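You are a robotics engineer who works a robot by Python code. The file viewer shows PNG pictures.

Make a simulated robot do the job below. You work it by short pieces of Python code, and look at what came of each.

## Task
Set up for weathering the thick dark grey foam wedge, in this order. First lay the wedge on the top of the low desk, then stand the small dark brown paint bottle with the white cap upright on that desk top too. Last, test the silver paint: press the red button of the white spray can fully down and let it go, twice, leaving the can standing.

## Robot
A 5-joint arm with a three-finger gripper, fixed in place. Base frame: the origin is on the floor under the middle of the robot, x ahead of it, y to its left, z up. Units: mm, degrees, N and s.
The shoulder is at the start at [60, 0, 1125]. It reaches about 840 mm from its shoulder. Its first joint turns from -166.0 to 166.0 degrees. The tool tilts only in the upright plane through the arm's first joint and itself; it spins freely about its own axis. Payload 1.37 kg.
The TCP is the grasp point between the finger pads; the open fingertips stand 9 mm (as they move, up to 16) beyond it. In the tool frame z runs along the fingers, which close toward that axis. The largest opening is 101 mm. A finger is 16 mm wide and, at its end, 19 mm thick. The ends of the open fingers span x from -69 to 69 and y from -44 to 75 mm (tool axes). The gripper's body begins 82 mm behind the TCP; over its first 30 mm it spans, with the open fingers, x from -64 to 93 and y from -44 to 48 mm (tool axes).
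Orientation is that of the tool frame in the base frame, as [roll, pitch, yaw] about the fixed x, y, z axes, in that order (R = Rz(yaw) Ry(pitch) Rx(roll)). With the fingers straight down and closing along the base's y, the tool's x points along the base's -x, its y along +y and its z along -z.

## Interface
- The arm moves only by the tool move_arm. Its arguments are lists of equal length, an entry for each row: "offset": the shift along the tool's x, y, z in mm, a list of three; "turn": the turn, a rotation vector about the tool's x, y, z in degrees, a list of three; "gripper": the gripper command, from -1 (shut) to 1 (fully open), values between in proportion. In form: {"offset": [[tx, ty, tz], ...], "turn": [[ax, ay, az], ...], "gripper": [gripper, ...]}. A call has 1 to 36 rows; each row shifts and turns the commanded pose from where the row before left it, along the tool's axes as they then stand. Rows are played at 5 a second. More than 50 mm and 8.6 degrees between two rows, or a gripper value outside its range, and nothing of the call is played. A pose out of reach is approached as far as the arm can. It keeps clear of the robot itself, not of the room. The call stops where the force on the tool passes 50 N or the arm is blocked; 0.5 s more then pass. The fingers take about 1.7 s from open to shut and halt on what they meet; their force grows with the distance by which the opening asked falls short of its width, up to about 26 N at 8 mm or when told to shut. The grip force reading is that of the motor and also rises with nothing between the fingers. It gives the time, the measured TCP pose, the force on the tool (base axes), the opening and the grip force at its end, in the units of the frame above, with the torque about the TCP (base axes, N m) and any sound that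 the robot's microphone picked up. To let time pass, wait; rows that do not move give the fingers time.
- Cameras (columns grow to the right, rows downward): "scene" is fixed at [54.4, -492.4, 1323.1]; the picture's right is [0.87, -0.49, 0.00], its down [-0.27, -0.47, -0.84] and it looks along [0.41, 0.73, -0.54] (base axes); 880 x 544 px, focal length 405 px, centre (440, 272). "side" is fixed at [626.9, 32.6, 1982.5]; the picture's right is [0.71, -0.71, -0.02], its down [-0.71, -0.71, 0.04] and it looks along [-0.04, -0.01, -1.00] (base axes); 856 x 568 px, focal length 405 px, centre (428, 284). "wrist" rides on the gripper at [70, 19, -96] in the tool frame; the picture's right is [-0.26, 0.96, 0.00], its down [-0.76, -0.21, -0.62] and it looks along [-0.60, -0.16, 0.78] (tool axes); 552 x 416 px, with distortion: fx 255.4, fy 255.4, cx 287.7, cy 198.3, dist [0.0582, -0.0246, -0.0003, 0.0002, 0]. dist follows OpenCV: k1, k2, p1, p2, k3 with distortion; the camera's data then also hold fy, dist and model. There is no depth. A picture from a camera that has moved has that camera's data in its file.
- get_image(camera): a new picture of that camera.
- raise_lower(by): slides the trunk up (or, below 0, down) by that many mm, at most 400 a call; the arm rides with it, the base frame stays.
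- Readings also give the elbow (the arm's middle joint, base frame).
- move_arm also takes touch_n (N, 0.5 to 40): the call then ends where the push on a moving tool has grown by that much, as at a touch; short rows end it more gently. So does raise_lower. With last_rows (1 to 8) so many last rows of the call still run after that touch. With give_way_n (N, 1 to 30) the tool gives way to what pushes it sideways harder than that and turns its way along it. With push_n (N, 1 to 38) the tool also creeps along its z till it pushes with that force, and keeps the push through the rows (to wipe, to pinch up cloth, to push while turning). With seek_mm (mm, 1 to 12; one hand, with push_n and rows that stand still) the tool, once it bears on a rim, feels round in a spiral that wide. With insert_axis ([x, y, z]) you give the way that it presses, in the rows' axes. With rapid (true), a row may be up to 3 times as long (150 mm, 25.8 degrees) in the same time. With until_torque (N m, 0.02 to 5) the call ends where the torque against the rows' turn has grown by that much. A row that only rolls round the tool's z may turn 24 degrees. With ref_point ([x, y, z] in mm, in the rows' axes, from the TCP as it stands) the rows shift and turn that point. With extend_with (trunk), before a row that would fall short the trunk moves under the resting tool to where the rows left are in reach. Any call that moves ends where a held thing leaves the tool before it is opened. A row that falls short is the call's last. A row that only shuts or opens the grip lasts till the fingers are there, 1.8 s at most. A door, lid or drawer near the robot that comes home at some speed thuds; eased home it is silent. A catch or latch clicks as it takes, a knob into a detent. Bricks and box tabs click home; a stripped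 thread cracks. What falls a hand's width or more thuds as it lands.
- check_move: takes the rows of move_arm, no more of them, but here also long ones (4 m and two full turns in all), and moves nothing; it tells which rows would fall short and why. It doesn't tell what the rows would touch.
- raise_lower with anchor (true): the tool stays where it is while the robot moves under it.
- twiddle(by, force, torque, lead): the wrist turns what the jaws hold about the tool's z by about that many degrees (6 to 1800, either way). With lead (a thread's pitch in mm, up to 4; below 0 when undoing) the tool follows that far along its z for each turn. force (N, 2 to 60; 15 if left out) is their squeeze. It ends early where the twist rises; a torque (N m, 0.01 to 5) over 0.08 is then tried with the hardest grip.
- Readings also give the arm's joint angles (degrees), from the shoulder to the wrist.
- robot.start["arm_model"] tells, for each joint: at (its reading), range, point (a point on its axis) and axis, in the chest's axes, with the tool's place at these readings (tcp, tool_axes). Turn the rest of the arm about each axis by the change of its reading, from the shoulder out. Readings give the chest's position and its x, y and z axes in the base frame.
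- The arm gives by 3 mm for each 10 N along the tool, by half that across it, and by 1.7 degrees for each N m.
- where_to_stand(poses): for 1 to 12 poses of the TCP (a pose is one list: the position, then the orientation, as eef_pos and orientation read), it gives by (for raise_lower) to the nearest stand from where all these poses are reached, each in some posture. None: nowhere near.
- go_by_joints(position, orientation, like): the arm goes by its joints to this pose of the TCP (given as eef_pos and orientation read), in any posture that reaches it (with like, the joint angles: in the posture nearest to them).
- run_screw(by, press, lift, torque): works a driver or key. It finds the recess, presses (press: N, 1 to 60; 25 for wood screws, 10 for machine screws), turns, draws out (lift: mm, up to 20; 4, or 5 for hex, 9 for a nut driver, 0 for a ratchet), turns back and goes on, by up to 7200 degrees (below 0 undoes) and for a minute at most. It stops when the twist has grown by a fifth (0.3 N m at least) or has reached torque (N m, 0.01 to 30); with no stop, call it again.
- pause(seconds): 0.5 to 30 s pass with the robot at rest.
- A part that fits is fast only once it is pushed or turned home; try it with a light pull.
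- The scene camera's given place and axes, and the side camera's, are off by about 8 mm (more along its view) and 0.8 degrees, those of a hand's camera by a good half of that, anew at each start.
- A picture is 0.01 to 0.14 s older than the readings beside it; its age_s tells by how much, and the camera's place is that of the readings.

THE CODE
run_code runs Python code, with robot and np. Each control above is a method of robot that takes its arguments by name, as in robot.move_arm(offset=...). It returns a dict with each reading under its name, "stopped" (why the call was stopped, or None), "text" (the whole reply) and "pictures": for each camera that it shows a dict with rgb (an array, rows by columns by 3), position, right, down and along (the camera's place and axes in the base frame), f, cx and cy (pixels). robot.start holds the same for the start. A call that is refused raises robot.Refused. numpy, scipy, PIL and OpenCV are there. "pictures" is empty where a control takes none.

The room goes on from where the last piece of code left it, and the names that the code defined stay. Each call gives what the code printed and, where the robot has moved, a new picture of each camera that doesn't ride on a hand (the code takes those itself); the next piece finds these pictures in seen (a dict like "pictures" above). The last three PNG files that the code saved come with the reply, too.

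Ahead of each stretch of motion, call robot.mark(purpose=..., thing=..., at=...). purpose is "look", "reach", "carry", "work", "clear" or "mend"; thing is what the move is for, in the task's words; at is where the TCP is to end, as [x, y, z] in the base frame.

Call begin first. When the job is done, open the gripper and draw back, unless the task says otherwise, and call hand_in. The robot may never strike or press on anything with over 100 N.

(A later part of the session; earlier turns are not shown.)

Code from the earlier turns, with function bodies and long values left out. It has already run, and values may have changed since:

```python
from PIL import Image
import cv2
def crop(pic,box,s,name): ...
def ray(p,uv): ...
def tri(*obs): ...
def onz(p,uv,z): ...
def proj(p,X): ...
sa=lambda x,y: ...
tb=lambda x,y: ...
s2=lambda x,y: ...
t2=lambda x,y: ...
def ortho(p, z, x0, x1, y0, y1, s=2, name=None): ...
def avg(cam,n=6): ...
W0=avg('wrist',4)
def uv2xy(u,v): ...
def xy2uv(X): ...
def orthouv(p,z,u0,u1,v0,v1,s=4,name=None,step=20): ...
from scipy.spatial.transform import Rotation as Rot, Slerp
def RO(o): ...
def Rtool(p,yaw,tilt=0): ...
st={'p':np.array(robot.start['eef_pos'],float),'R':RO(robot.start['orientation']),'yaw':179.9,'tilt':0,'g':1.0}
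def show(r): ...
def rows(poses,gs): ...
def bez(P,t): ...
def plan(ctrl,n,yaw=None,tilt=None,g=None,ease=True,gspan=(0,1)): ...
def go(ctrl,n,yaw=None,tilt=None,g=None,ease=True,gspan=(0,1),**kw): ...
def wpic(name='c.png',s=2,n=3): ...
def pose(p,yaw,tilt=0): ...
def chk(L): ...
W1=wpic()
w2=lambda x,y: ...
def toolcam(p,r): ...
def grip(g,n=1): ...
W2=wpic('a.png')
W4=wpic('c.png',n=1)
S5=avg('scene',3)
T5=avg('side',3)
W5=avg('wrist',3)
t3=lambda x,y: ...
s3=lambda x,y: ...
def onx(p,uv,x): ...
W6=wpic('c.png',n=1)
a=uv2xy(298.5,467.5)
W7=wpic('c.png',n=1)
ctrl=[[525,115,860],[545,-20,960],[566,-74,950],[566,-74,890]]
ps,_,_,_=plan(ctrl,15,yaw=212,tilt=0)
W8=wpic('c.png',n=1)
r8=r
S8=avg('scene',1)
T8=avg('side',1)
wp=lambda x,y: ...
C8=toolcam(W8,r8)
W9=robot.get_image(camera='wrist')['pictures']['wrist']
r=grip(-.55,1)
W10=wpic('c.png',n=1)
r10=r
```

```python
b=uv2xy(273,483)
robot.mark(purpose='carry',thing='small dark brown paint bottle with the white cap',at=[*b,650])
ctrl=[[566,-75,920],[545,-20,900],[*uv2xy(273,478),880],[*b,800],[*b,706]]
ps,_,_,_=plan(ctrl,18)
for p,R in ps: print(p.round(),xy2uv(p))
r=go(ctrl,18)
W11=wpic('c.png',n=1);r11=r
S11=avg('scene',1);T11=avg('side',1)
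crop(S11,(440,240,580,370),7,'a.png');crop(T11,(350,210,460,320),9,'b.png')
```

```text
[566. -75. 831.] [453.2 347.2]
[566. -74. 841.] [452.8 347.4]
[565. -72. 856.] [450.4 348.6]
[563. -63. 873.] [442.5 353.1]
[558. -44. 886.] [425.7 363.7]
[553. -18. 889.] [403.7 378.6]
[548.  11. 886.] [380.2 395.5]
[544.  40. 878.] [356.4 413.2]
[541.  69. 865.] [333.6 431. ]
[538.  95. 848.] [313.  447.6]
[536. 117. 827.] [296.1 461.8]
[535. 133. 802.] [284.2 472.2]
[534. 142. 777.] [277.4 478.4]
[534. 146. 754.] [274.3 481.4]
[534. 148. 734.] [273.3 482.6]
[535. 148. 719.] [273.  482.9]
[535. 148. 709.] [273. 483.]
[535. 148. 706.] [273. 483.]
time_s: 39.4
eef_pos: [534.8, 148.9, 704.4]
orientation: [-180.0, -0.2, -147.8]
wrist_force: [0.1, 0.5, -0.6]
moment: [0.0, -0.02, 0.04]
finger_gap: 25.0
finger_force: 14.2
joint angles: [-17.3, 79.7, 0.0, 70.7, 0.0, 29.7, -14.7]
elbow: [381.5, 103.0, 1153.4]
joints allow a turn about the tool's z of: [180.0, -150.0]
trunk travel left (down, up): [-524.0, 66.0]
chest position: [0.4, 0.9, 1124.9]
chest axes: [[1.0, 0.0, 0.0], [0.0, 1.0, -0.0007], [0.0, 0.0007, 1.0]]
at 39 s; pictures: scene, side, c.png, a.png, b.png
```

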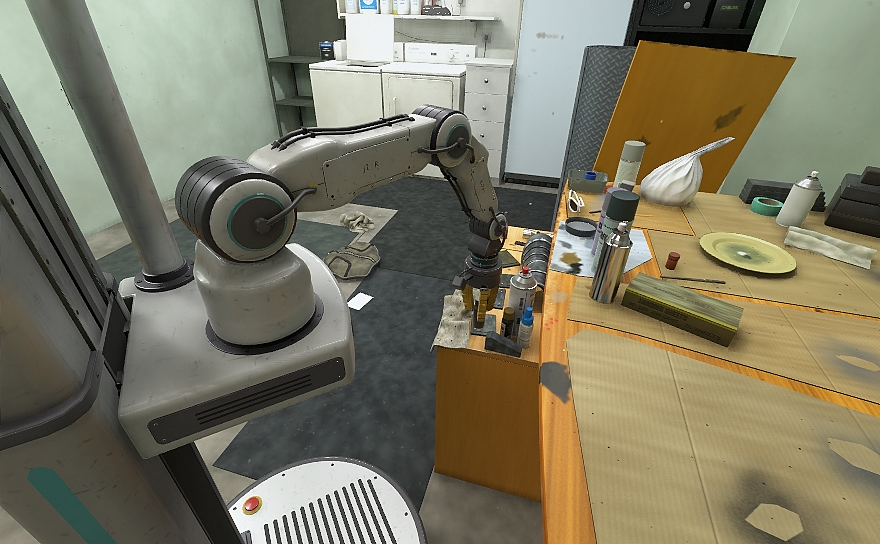

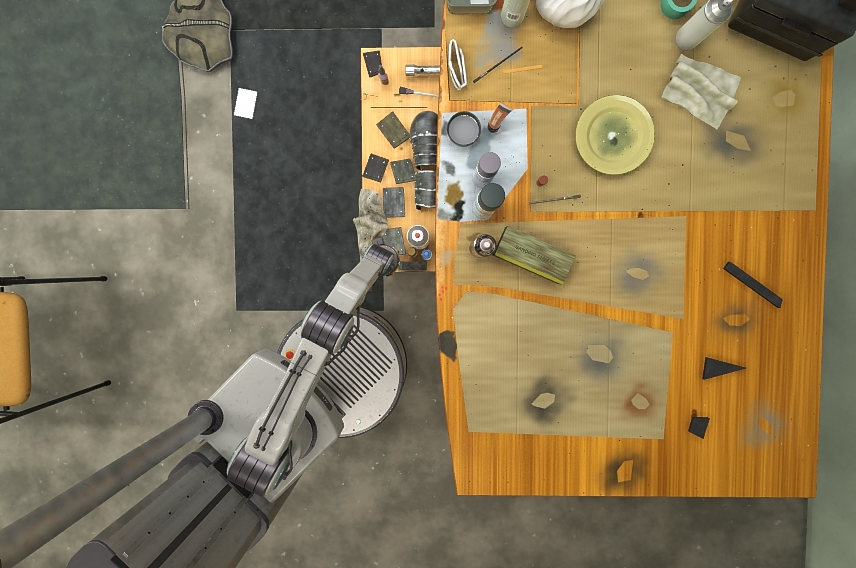

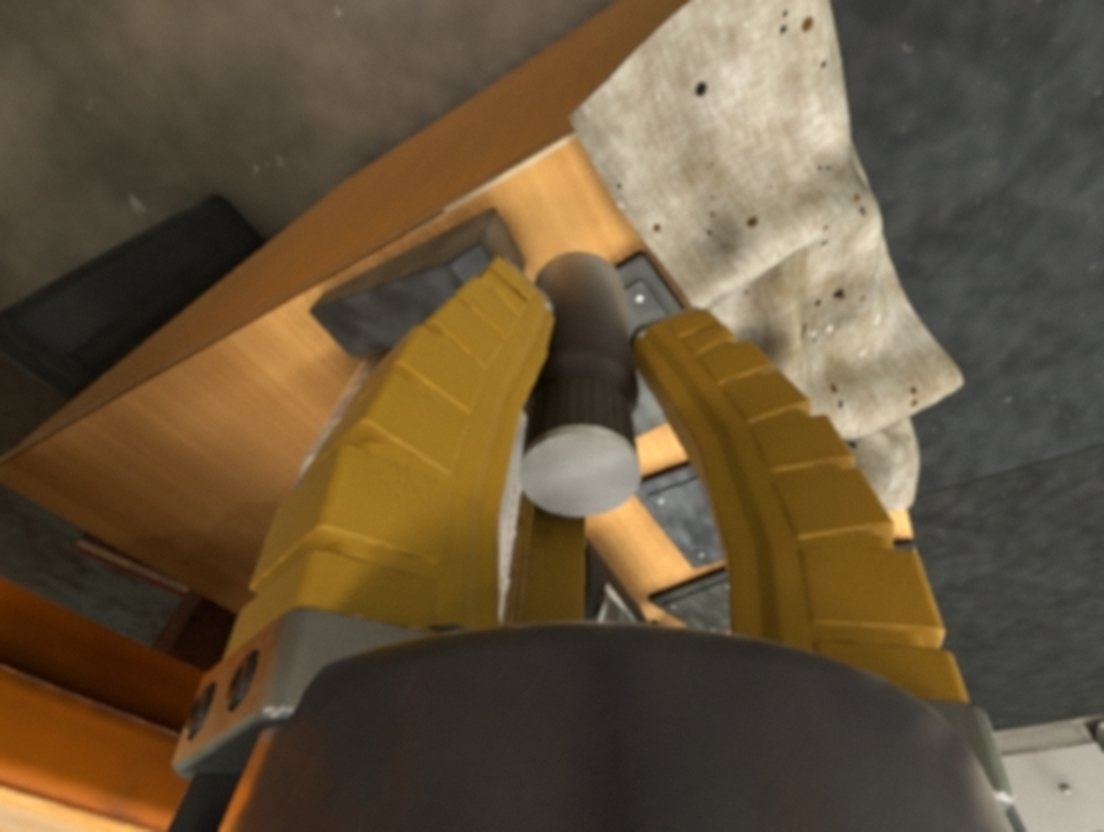

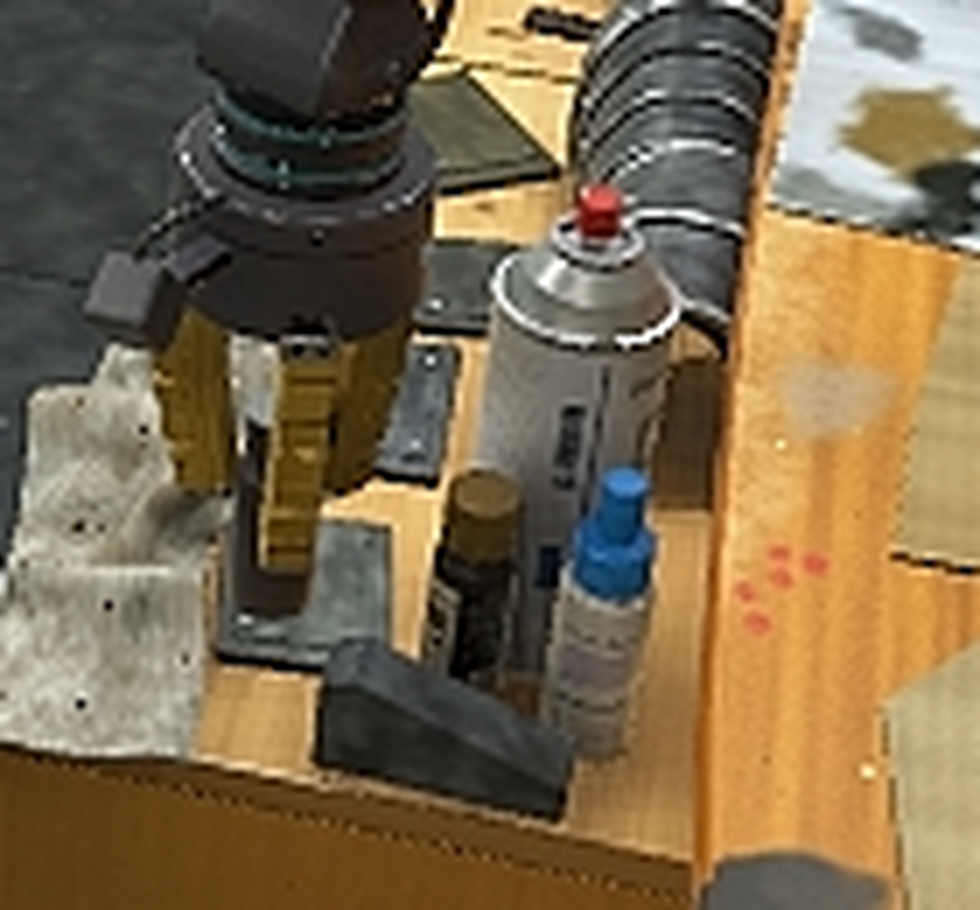

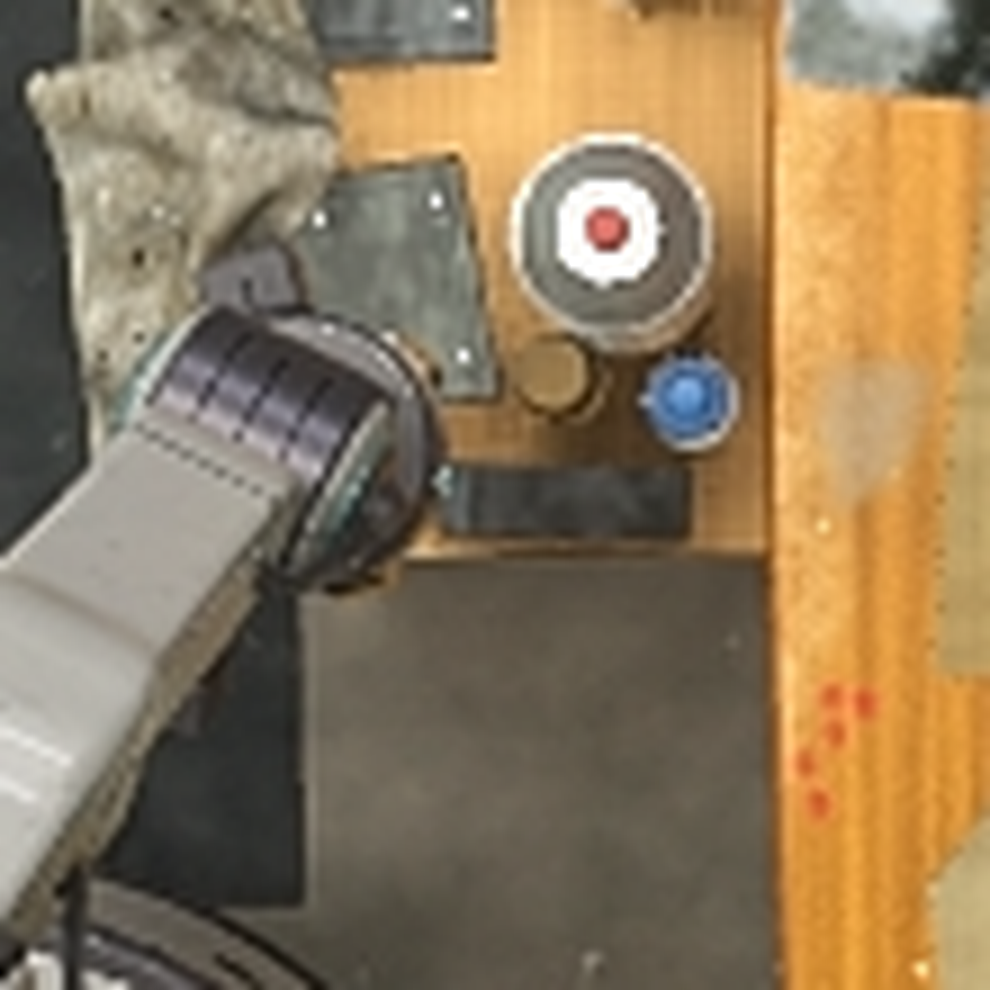

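```python
for n,c,z in [('base near',(578,252),643),('base left',(535,288),643),('base right',(622,285),643),('wedge corner',(496,209),589),('wedge far',(526,264),589),('cloth',(577,133),589),('cloth',(618,207),589),('plate',(640,251),589),('plate',(618,265),589),('edge',(520,163),589)]:
    print(n,xy2uv(onz(W11,wp(*c),z)))
print(xy2uv(r11['eef_pos']))
```

```text
base near [268.5 476.2]
base left [287.2 480.5]
base right [260.9 493.3]
wedge corner [299.7 464.4]
wedge far [301.4 490.1]
cloth [257.8 455.7]
cloth [255.8 487.1]
plate [255.3 508.3]
plate [266.2 509.5]
edge [281.9 454.3]
[272.9 483.4]
at 39 s; pictures: none, as the robot has not moved
```

```python
b=uv2xy(276,481.5)
r=go([[*b,695],[*b,680],[*b,643]],15,ease=False,touch_n=2.5)
W12=wpic('c.png',n=1);r12=r
crop(avg('scene',1),(440,240,580,370),7,'a.png')
```

```text
time_s: 42.9
eef_pos: [535.8, 145.3, 650.7]
orientation: [-180.0, -0.1, -147.8]
wrist_force: [0.0, 0.2, 0.3]
moment: [0.0, -0.04, -0.02]
finger_gap: 25.7
finger_force: 14.2
joint angles: [-17.0, 88.7, 0.0, 61.7, 0.0, 29.7, -15.1]
elbow: [382.5, 99.9, 1095.7]
joints allow a turn about the tool's z of: [180.0, -150.0]
trunk travel left (down, up): [-524.0, 66.0]
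chest position: [0.3, 0.9, 1124.9]
chest axes: [[1.0, 0.0, 0.0], [0.0, 1.0, -0.0007], [0.0, 0.0007, 1.0]]
stopped in row 15: the force on the tool changed by as much as was asked; the commanded pose now lies on the row's line, as far along as the tool got
at 43 s; pictures: scene, side, c.png, a.png
```

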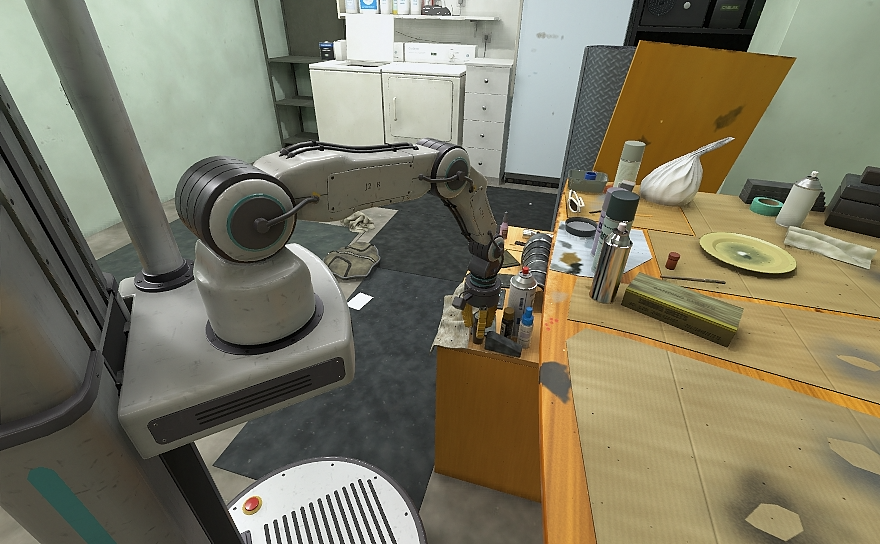

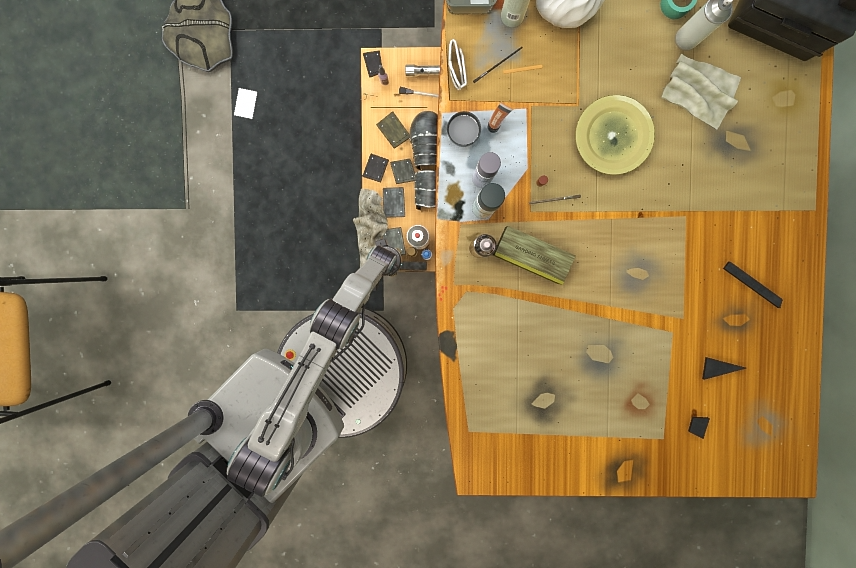

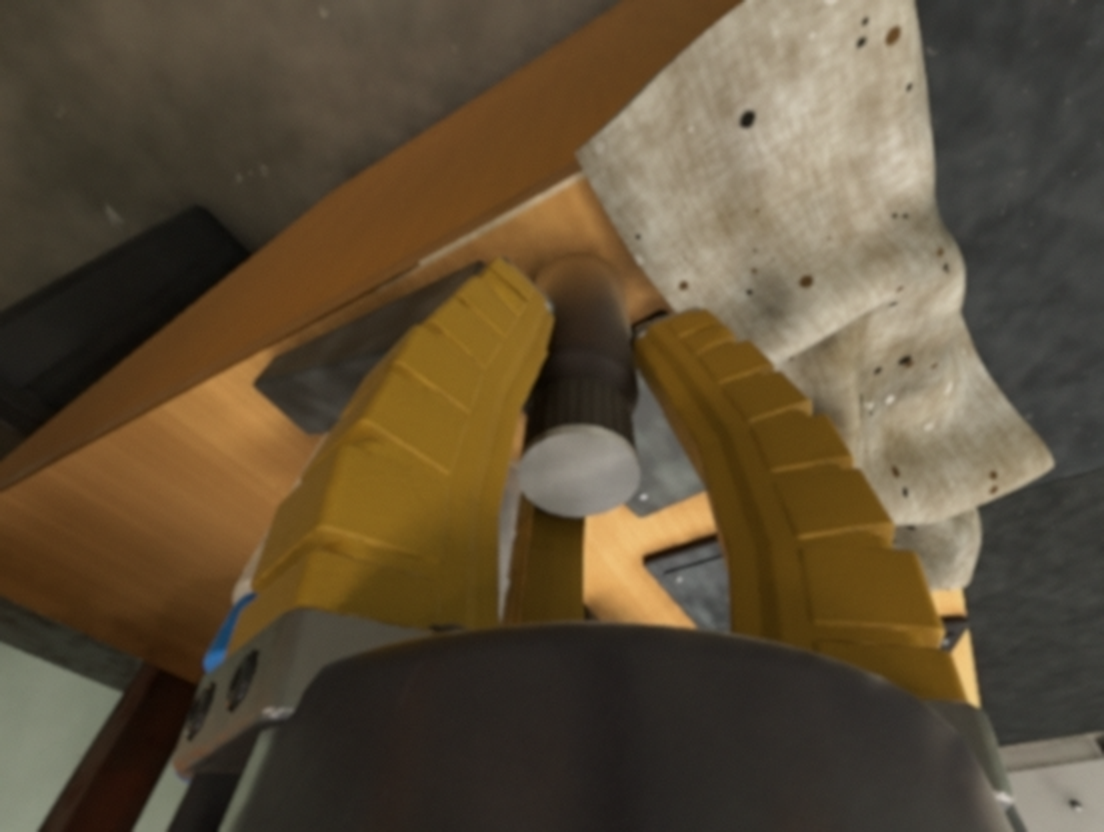

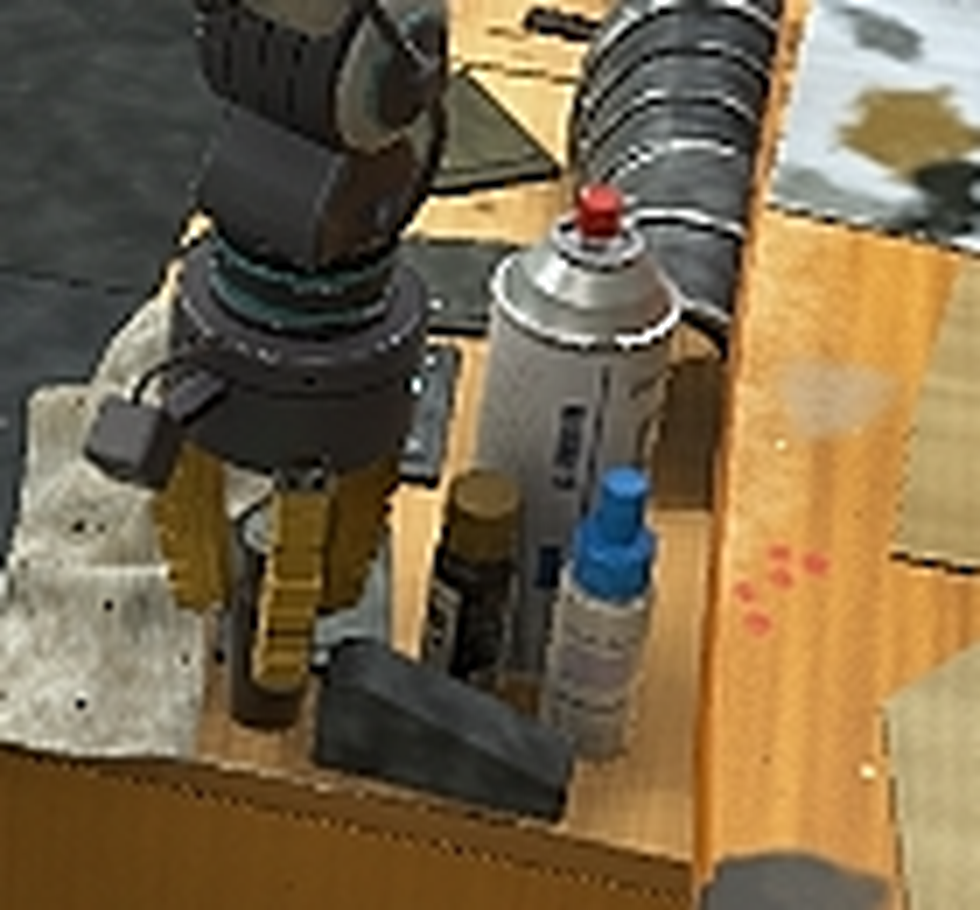

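```python
st['p']=np.array([*b,651.5])
robot.mark(purpose='clear',thing='small dark brown paint bottle with the white cap',at=[*b,720])
r=grip(-.08,1)
r=go([[*b,720]],5)
B=np.array([655,137.5,792.]);tilt=6.5
zt=Rtool(B,212,tilt).apply([0,0,1])
H=B-10*zt+[0,0,30]
robot.mark(purpose='reach',thing='red button of the white spray can',at=(B-10*zt).tolist())
ctrl=[[*b,860],[620,140,890],[H[0],H[1],880],H]
ps,gs,_,_=plan(ctrl,14,tilt=tilt,g=-1)
for p,R in ps: print(p.round())
c=robot.check_move(**rows(ps,gs))['text'];print(c)
if 'every row' in c:
    r=go(ctrl,14,tilt=tilt,g=-1,gspan=(0,.7))
W13=wpic('c.png',n=1);r13=r
S13=avg('scene',1);T13=avg('side',1)
crop(S13,(440,210,580,370),6,'a.png');crop(T13,(350,210,460,320),9,'b.png')
```

```text
time_s: 43.8
eef_pos: [535.9, 146.0, 651.6]
orientation: [-180.0, -0.1, -147.8]
wrist_force: [-0.6, -0.1, -0.4]
mean force: [0.14, 0.31, 0.44]
moment: [0.0, -0.02, 0.0]
finger_gap: 45.8
finger_force: 2.9
joint angles: [-17.0, 88.7, 0.0, 61.9, 0.0, 29.5, -15.1]
elbow: [382.5, 99.9, 1095.7]
joints allow a turn about the tool's z of: [180.0, -150.0]
trunk travel left (down, up): [-524.0, 66.0]
chest position: [0.4, 0.9, 1124.9]
chest axes: [[1.0, 0.0, 0.0], [0.0, 1.0, -0.0008], [0.0, 0.0008, 1.0]]
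time_s: 45.3
eef_pos: [536.9, 145.6, 720.2]
orientation: [-180.0, -0.1, -147.8]
wrist_force: [0.0, -0.9, -0.1]
moment: [-0.02, 0.04, -0.04]
finger_gap: 45.8
finger_force: 3.3
joint angles: [-16.9, 77.1, 0.0, 73.1, 0.0, 29.9, -15.2]
elbow: [385.3, 98.5, 1169.9]
joints allow a turn about the tool's z of: [180.0, -150.0]
trunk travel left (down, up): [-524.0, 66.0]
chest position: [0.4, 0.9, 1124.9]
chest axes: [[1.0, 0.0, 0.0], [0.0, 1.0, -0.0007], [0.0, 0.0007, 1.0]]
[536. 145. 724.]
[536. 145. 734.]
[537. 145. 749.]
[540. 145. 768.]
[545. 145. 791.]
[555. 144. 814.]
[568. 143. 836.]
[586. 142. 855.]
[608. 141. 867.]
[630. 139. 870.]
[647. 138. 860.]
[653. 137. 845.]
[654. 137. 836.]
[654. 137. 832.]
every row is in reach
time_s: 48.5
eef_pos: [655.2, 139.4, 832.5]
orientation: [-177.8, 6.0, -147.8]
wrist_force: [0.3, -0.2, -0.5]
moment: [-0.03, 0.01, -0.02]
finger_gap: 0.1
finger_force: 23.2
joint angles: [-13.1, 77.7, 0.0, 41.6, 0.0, 54.3, -19.1]
elbow: [390.6, 76.0, 1162.8]
joints allow a turn about the tool's z of: [190.0, -150.0]
trunk travel left (down, up): [-524.0, 66.0]
chest position: [0.6, 0.8, 1124.9]
chest axes: [[1.0, 0.0, -0.0002], [0.0, 1.0, -0.0007], [0.0002, 0.0007, 1.0]]
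at 48 s; pictures: scene, side, c.png, a.png, b.png
```

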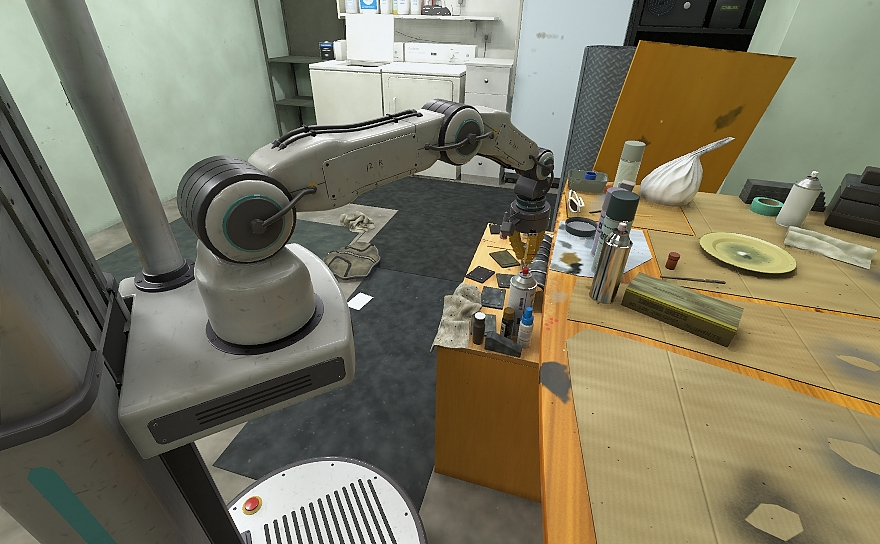

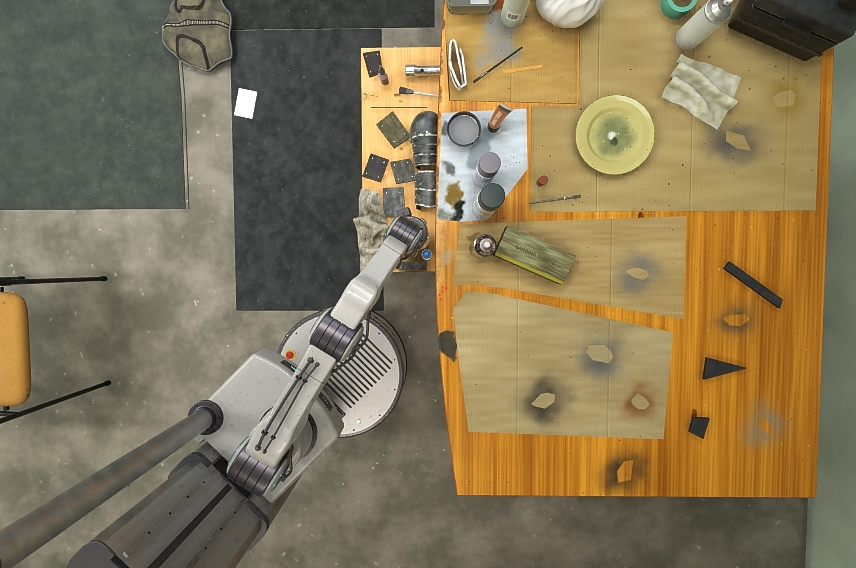

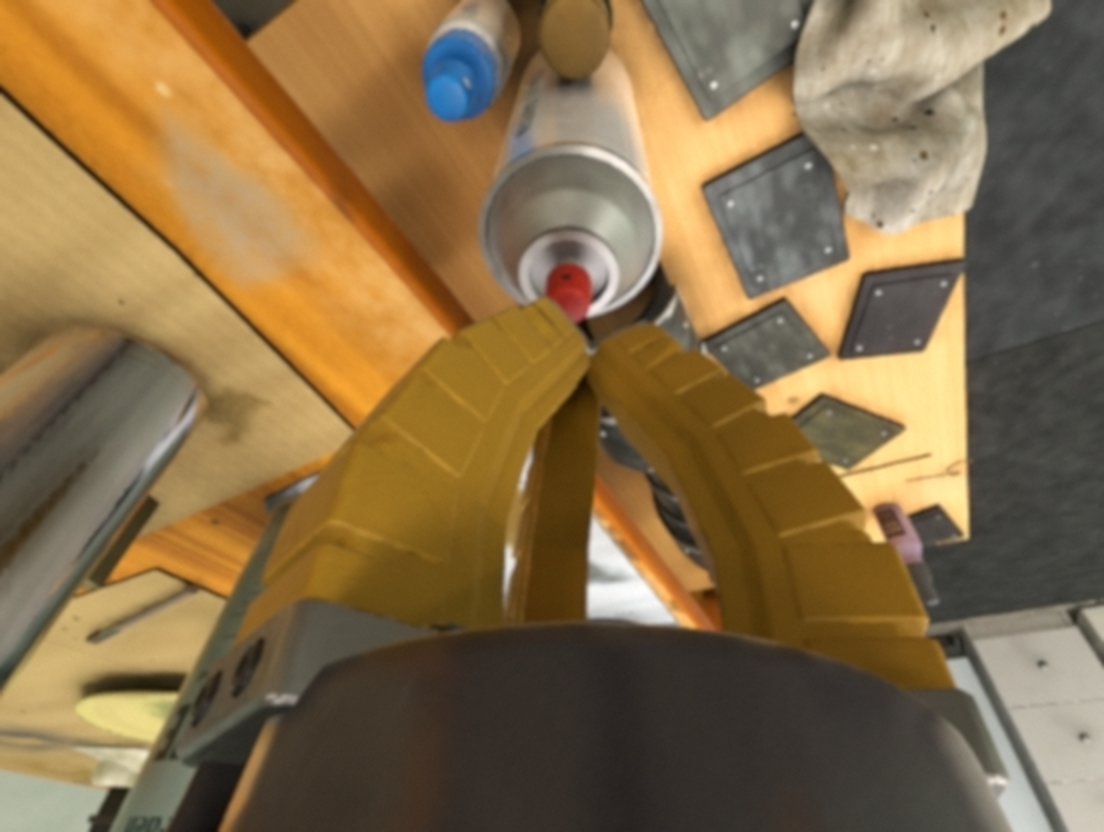

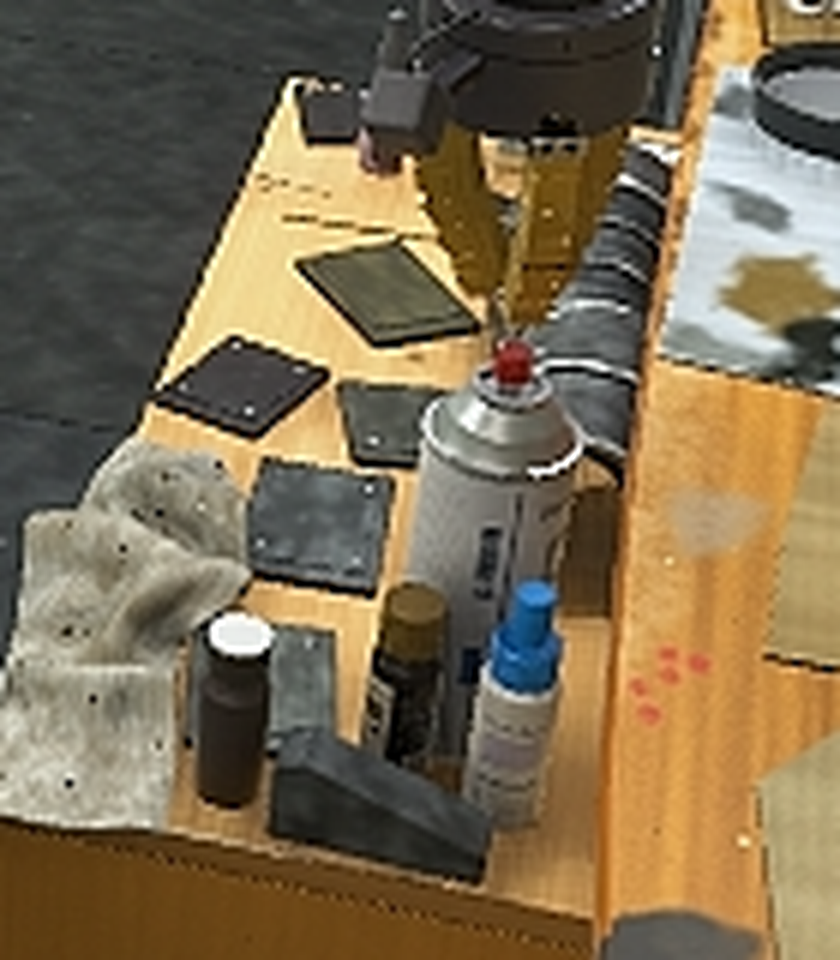

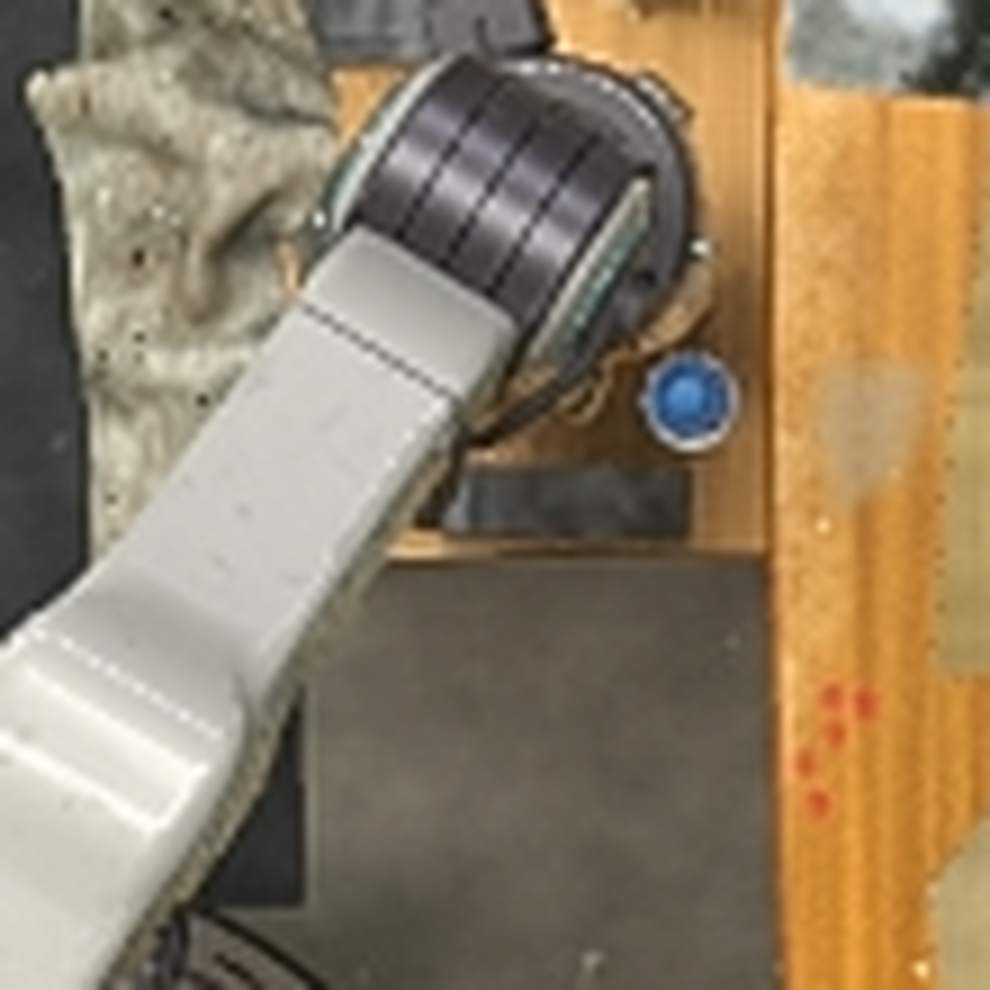

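```python
W13=avg('wrist',4);S13=avg('scene',4)
crop(W13,(225,100,355,220),8,'c.png');crop(S13,(495,225,560,300),12,'a.png');crop(W10,(420,220,510,310),8,'b.png')
X,e=tri((W8,wp(565,317)),(W9,wp(566,464)));print('cap in wrist frame',X,e)
C10=toolcam(W10,r10);print('cap in tool',onz(C10,wp(579,470),828.1-X[2]))
print('btn',tri((W13,wp(570,301)),(W10,wp(944,586))))
print('rim',tri((W13,wp(569,275)),(W10,wp(934,552))))
print('big rim',tri((W13,wp(571,232)),(W10,wp(920,508))))
C13=toolcam(W13,r13)
for z in (4,8,12): print(z,onz(C13,wp(590,352),z),onz(C13,wp(590,365),z))
```

```text
cap in wrist frame [569.3 -76.6 851.6] [0.0, 0.0]
cap in tool [ -2.9   0.3 -23.5]
btn (array([662.3, 138.5, 784.3]), [0.6, 0.6])
rim (array([659.4, 138.3, 769.8]), [3.1, 3.1])
big rim (array([653.7, 137.9, 748.3]), [4.6, 4.6])
4 [7.7 4.4 4. ] [4.1 3.5 4. ]
8 [5.1 3.9 8. ] [1.4 2.9 8. ]
12 [ 2.5  3.3 12. ] [-1.4  2.3 12. ]
at 48 s; pictures: c.png, a.png, b.png
```

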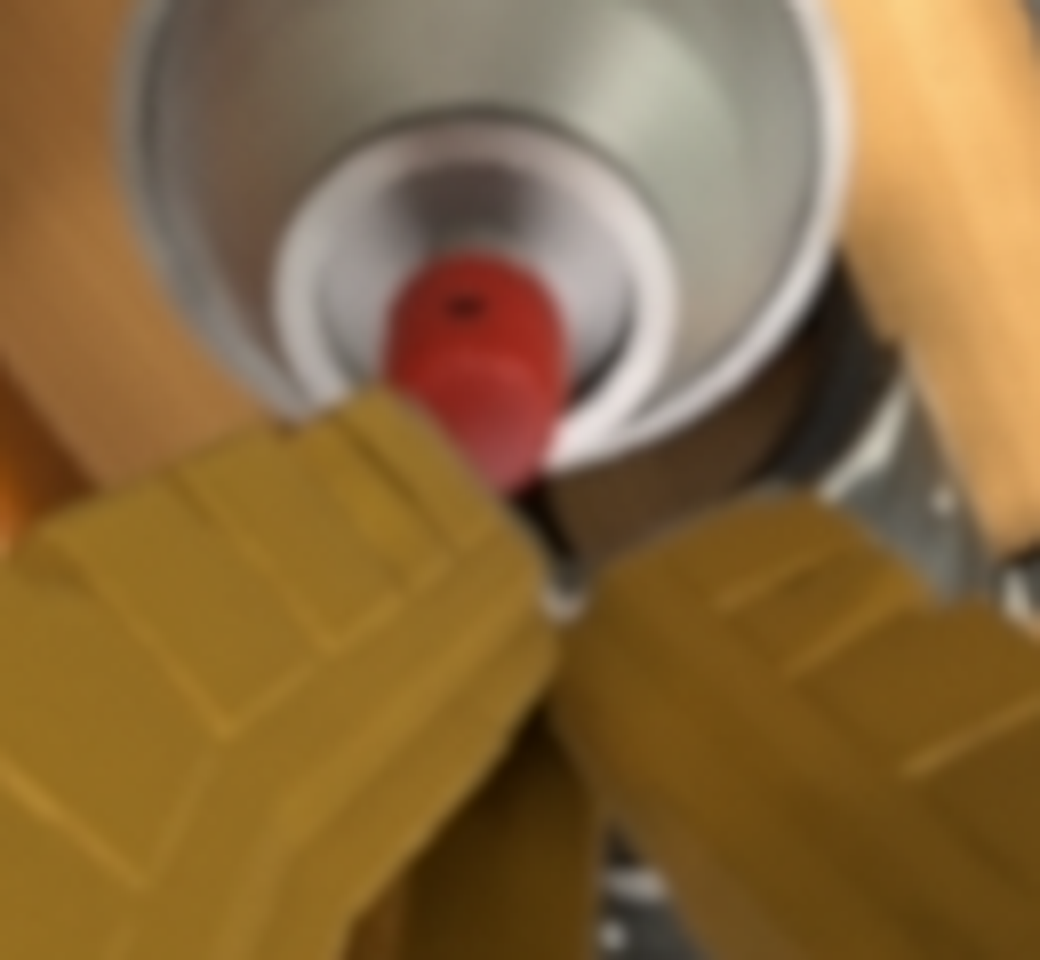

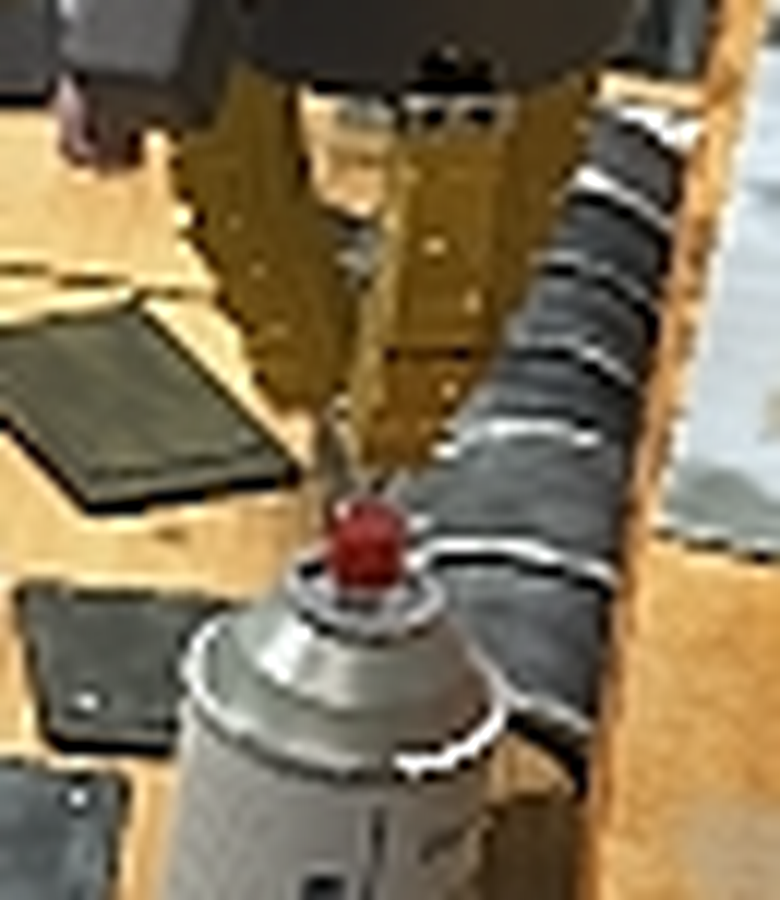

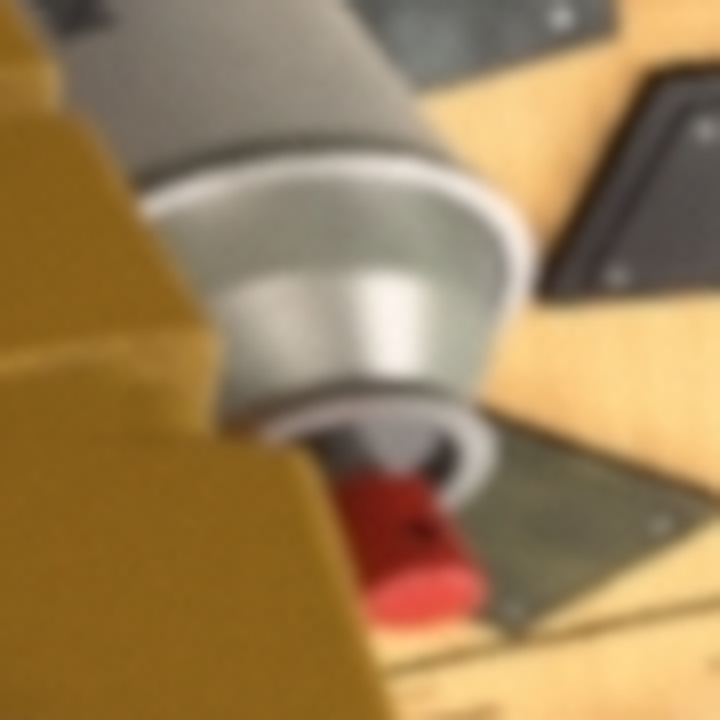

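```python
from scipy.optimize import least_squares
V={'S':S5,'T':T5,'0':W0,'1':W1,'2':W2,'4':W4,'5':W5,'6':W6,'7':W7,'8':W8,'9':W9,'10':W10,'11':W11,'12':W12,'13':W13}
h=lambda f:(lambda x,y:tuple(np.array(f(x,y))+.5))
s2h,t2h=h(s2),h(t2)
OB={
'btn':{'13':(225+483/8,100+428/8),'10':(420+424/8,220+597/8),'S':(495+370/12,225+522/12),'T':t3(607,228),'0':(393.5,168.5)},
'noz':{'13':(225+463/8,100+305/8),'10':(420+422/8,220+531/8)},
'cap':{'8':wp(565,317),'9':wp(566,464),'S':s3(875,452),'T':t3(884,906),'0':(266.5,174.5)},
'riv1':{'5':wp(654,307),'11':wp(639,298),'8':wp(907,210),'10':wp(955,243),'T':t3(345,371),'S':s3(245,619)},
'riv2':{'5':wp(613,412),'6':wp(646,527),'7':wp(656,564),'12':wp(643,496),'13':wp(714,86),'8':wp(873,307),'10':wp(911,345),'T':t3(436,200)},
'sp1':{'8':wp(502,172),'10':wp(483,227),'S':s3(868,772),'T':t3(922,969)},
'sp2':{'13':wp(163,90),'S':s3(779,444),'T':t3(823,525)},
'red':{'8':wp(631,249),'9':wp(650,320),'S':s3(757,624),'T':t3(819,802)},
'red2':{'8':wp(631,321),'9':wp(646,399),'S':s3(816,564),'T':t3(864,705)},
'gold':{'8':wp(836,321),'10':wp(880,374),'13':wp(575,42),'S':s3(485,490),'T':t3(551,372)},
'blue':{'13':wp(447,98),'S':s3(625,482),'T':t3(686,395)},
'ridgeL':{'S':s2h(335,405),'T':t2h(298,532),'1':wp(546,328),'2':wp(533,490)},
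'edgeR':{'S':s2h(460,603),'T':t2h(355,622),'1':wp(555,246),'2':wp(551,378)},
'farR':{'S':s2h(686,340),'T':t2h(552,287),'1':wp(330,280),'2':wp(230,403)},
'spot':{'S':s2h(783,46),'1':wp(182,339),'2':wp(53,457),'4':wp(166,308)},
'spot2':{'1':wp(655,160),'2':wp(697,232),'4':wp(663,104)},
'corner':{'1':wp(860,190),'2':wp(995,270),'4':wp(884,135)},
}
names=list(OB);wv=[k for k in V if k not in'ST']
X0=np.array([tri(*[(V[k],uv) for k,uv in OB[n].items()])[0] for n in names])
def adj(p,d):
    M=np.array([p['right'],p['down'],p['along']]).T;M2=M@Rot.from_rotvec(d[3:],degrees=True).as_matrix()
    o={k:p[k] for k in p if k!='rgb'};o['position']=p['position']+M@d[:3];o['right'],o['down'],o['along']=M2.T;return o
def res(x,pr=False):
    dw,ds,dt=x[:6],x[6:12],x[12:18];nz=x[18:18+3*len(wv)].reshape(-1,3);X=x[18+3*len(wv):].reshape(-1,3)
    C={k:adj(V[k],dw+np.r_[nz[i],0,0,0]) for i,k in enumerate(wv)};C['S']=adj(V['S'],ds);C['T']=adj(V['T'],dt)
    out=[]
    for n,Xi in zip(names,X):
        e={k:proj(C[k],Xi)-uv for k,uv in OB[n].items()};out+=[v/.4 for v in e.values()]
        if pr: print(n,Xi.round(1),{k:round(float(np.linalg.norm(v)),1) for k,v in e.items()})
    e=proj(adj(C10,dw),[0,0,828.1-X[2][2]])-wp(579,470);out.append(e/1.5)
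    if pr: print('axis',e)
    out+=[dw/np.r_[[3]*3,[.4]*3],ds/np.r_[6,6,12,[.6]*3],dt/np.r_[6,6,12,[.6]*3],nz.ravel()/.6]
    return np.concatenate(out)
sol=least_squares(res,np.r_[np.zeros(18+3*len(wv)),X0.ravel()],loss='soft_l1',f_scale=2)
res(sol.x,True);print(sol.x[:18].round(2))
R13=RO(r13['orientation']);print('tip',np.array(r13['eef_pos'])+R13.apply([0,0,10]),st['p'])
```

```text
btn [657.8 134.8 789. ] {'13': 0.1, '10': 0.6, 'S': 0.5, 'T': 0.3, '0': 0.8}
noz [650.1 130.8 785.3] {'13': 0.5, '10': 0.9}
cap [565.8 -78.4 851.6] {'8': 0.4, '9': 0.1, 'S': 0.6, 'T': 0.2, '0': 0.6}
riv1 [553.8 183.6 593.9] {'5': 1.5, '11': 0.2, '8': 3.3, '10': 3.0, 'T': 0.4, 'S': 1.3}
riv2 [625.2 204.5 595.9] {'5': 1.2, '6': 0.4, '7': 0.3, '12': 0.3, '13': 0.6, '8': 0.6, '10': 0.5, 'T': 0.2}
sp1 [ 555.8 -109.4  764.4] {'8': 0.2, '10': 0.2, 'S': 0.1, 'T': 0.3}
sp2 [637.9  16.  766.7] {'13': 0.1, 'S': 0.3, 'T': 0.1}
red [571.5 -46.9 765.7] {'8': 0.4, '9': 0.5, 'S': 0.4, 'T': 0.1}
red2 [605.8 -34.8 766.3] {'8': 0.3, '9': 0.2, 'S': 0.3, 'T': 0.3}
gold [611.3 121.7 683. ] {'8': 0.3, '10': 0.4, '13': 0.2, 'S': 0.2, 'T': 0.3}
blue [637.   79.6 706.9] {'13': 0.1, 'S': 0.1, 'T': 0.5}
ridgeL [ 464.5 -367.1  814.8] {'S': 0.5, 'T': 0.2, '1': 1.1, '2': 0.8}
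edgeR [ 457.2 -394.   808.6] {'S': 0.5, 'T': 0.3, '1': 0.5, '2': 0.5}
farR [ 546.4 -379.6  786.8] {'S': 0.5, 'T': 0.4, '1': 0.3, '2': 0.4}
spot [ 633.9 -350.   768.3] {'S': 0.1, '1': 0.2, '2': 0.3, '4': 0.1}
spot2 [ 419.9 -405.1  767.2] {'1': 0.3, '2': 0.2, '4': 0.2}
corner [ 344.  -386.3  768.5] {'1': 0.1, '2': 0.2, '4': 0.2}
axis [-0.40418705  0.57699928]
[-0.04 -3.64 -7.45 -0.22 -0.4   0.37 -5.47  4.04 -2.47 -0.14  0.53 -0.9
  0.96  0.11 10.26 -0.14  0.1   0.8 ]
tip [656.28842028 139.6317618  822.5621115 ] [653.89751349 137.24305594 831.93571856]
at 48 s; pictures: none, as the robot has not moved
```

```python
del OB['riv1']['8'],OB['riv1']['10']
sol=least_squares(res,sol.x,loss='soft_l1',f_scale=2);res(sol.x,True);print(sol.x[:18].round(2))
Xs=sol.x[18+3*len(wv):].reshape(-1,3);B=Xs[0]
Wc=adj(W13,sol.x[:6]);Sc=adj(S13,sol.x[6:12])
def over(pic,cam,box,s,pts,name):
    im=np.array(Image.fromarray(pic['rgb']).crop(box).resize(((box[2]-box[0])*s,(box[3]-box[1])*s),Image.LANCZOS))
    for X,c in pts:
        u=(proj(cam,X)-box[:2])*s;cv2.circle(im,(int(u[0]),int(u[1])),4,c,-1)
    Image.fromarray(im).save(name)
p13=np.array(r13['eef_pos'])
pts=[(p13+R13.apply([0,0,z]),(0,255,0)) for z in(-20,-10,0,10)]+[(B+[0,0,z],(0,255,255)) for z in(0,10,20,30)]
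pts+=[(p13+R13.apply([44*np.cos(t),44*np.sin(t),-84]),(255,0,255)) for t in np.linspace(0,6.28,24)]
over(W13,Wc,(225,100,355,220),8,pts[:8],'c.png');over(S13,Sc,(495,210,560,290),12,pts,'a.png')
```

```text
btn [656.7 134.8 792.2] {'13': 0.0, '10': 0.3, 'S': 0.3, 'T': 0.5, '0': 1.0}
noz [649.  130.8 788.6] {'13': 0.4, '10': 0.7}
cap [565.5 -78.6 855.3] {'8': 0.3, '9': 0.1, 'S': 0.5, 'T': 0.2, '0': 0.6}
riv1 [552.7 182.5 602.7] {'5': 0.3, '11': 0.3, 'T': 0.4, 'S': 0.2}
riv2 [623.4 203.6 600.1] {'5': 0.3, '6': 0.4, '7': 0.3, '12': 0.2, '13': 0.5, '8': 0.2, '10': 0.8, 'T': 0.1}
sp1 [ 555.5 -109.9  768.6] {'8': 0.2, '10': 0.1, 'S': 0.0, 'T': 0.3}
sp2 [637.2  15.9 770.6] {'13': 0.1, 'S': 0.3, 'T': 0.1}
red [570.9 -47.5 769.8] {'8': 0.5, '9': 0.5, 'S': 0.4, 'T': 0.1}
red2 [604.9 -35.3 770.3] {'8': 0.3, '9': 0.2, 'S': 0.2, 'T': 0.3}
gold [610.1 121.2 686.3] {'8': 0.4, '10': 0.6, '13': 0.3, 'S': 0.5, 'T': 0.3}
blue [635.8  79.4 711.2] {'13': 0.1, 'S': 0.0, 'T': 0.5}
ridgeL [ 464.7 -367.3  818.8] {'S': 0.4, 'T': 0.1, '1': 1.1, '2': 0.7}
edgeR [ 457.5 -394.2  812.5] {'S': 0.6, 'T': 0.3, '1': 0.5, '2': 0.5}
farR [ 546.6 -379.3  790.9] {'S': 0.4, 'T': 0.4, '1': 0.3, '2': 0.4}
spot [ 633.8 -349.5  772.6] {'S': 0.1, '1': 0.2, '2': 0.2, '4': 0.1}
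spot2 [ 420.4 -405.5  771.1] {'1': 0.3, '2': 0.2, '4': 0.2}
corner [ 344.5 -387.1  772.2] {'1': 0.2, '2': 0.2, '4': 0.2}
axis [-0.33887606  0.57923688]
[-2.600e-01 -1.100e+00 -1.031e+01 -1.100e-01 -3.500e-01  6.000e-02
 -3.190e+00  4.300e+00 -3.670e+00  1.000e-02  3.700e-01 -1.090e+00
  1.130e+00 -4.200e-01  8.000e+00 -2.100e-01  8.000e-02  6.600e-01]
at 48 s; pictures: c.png, a.png
```

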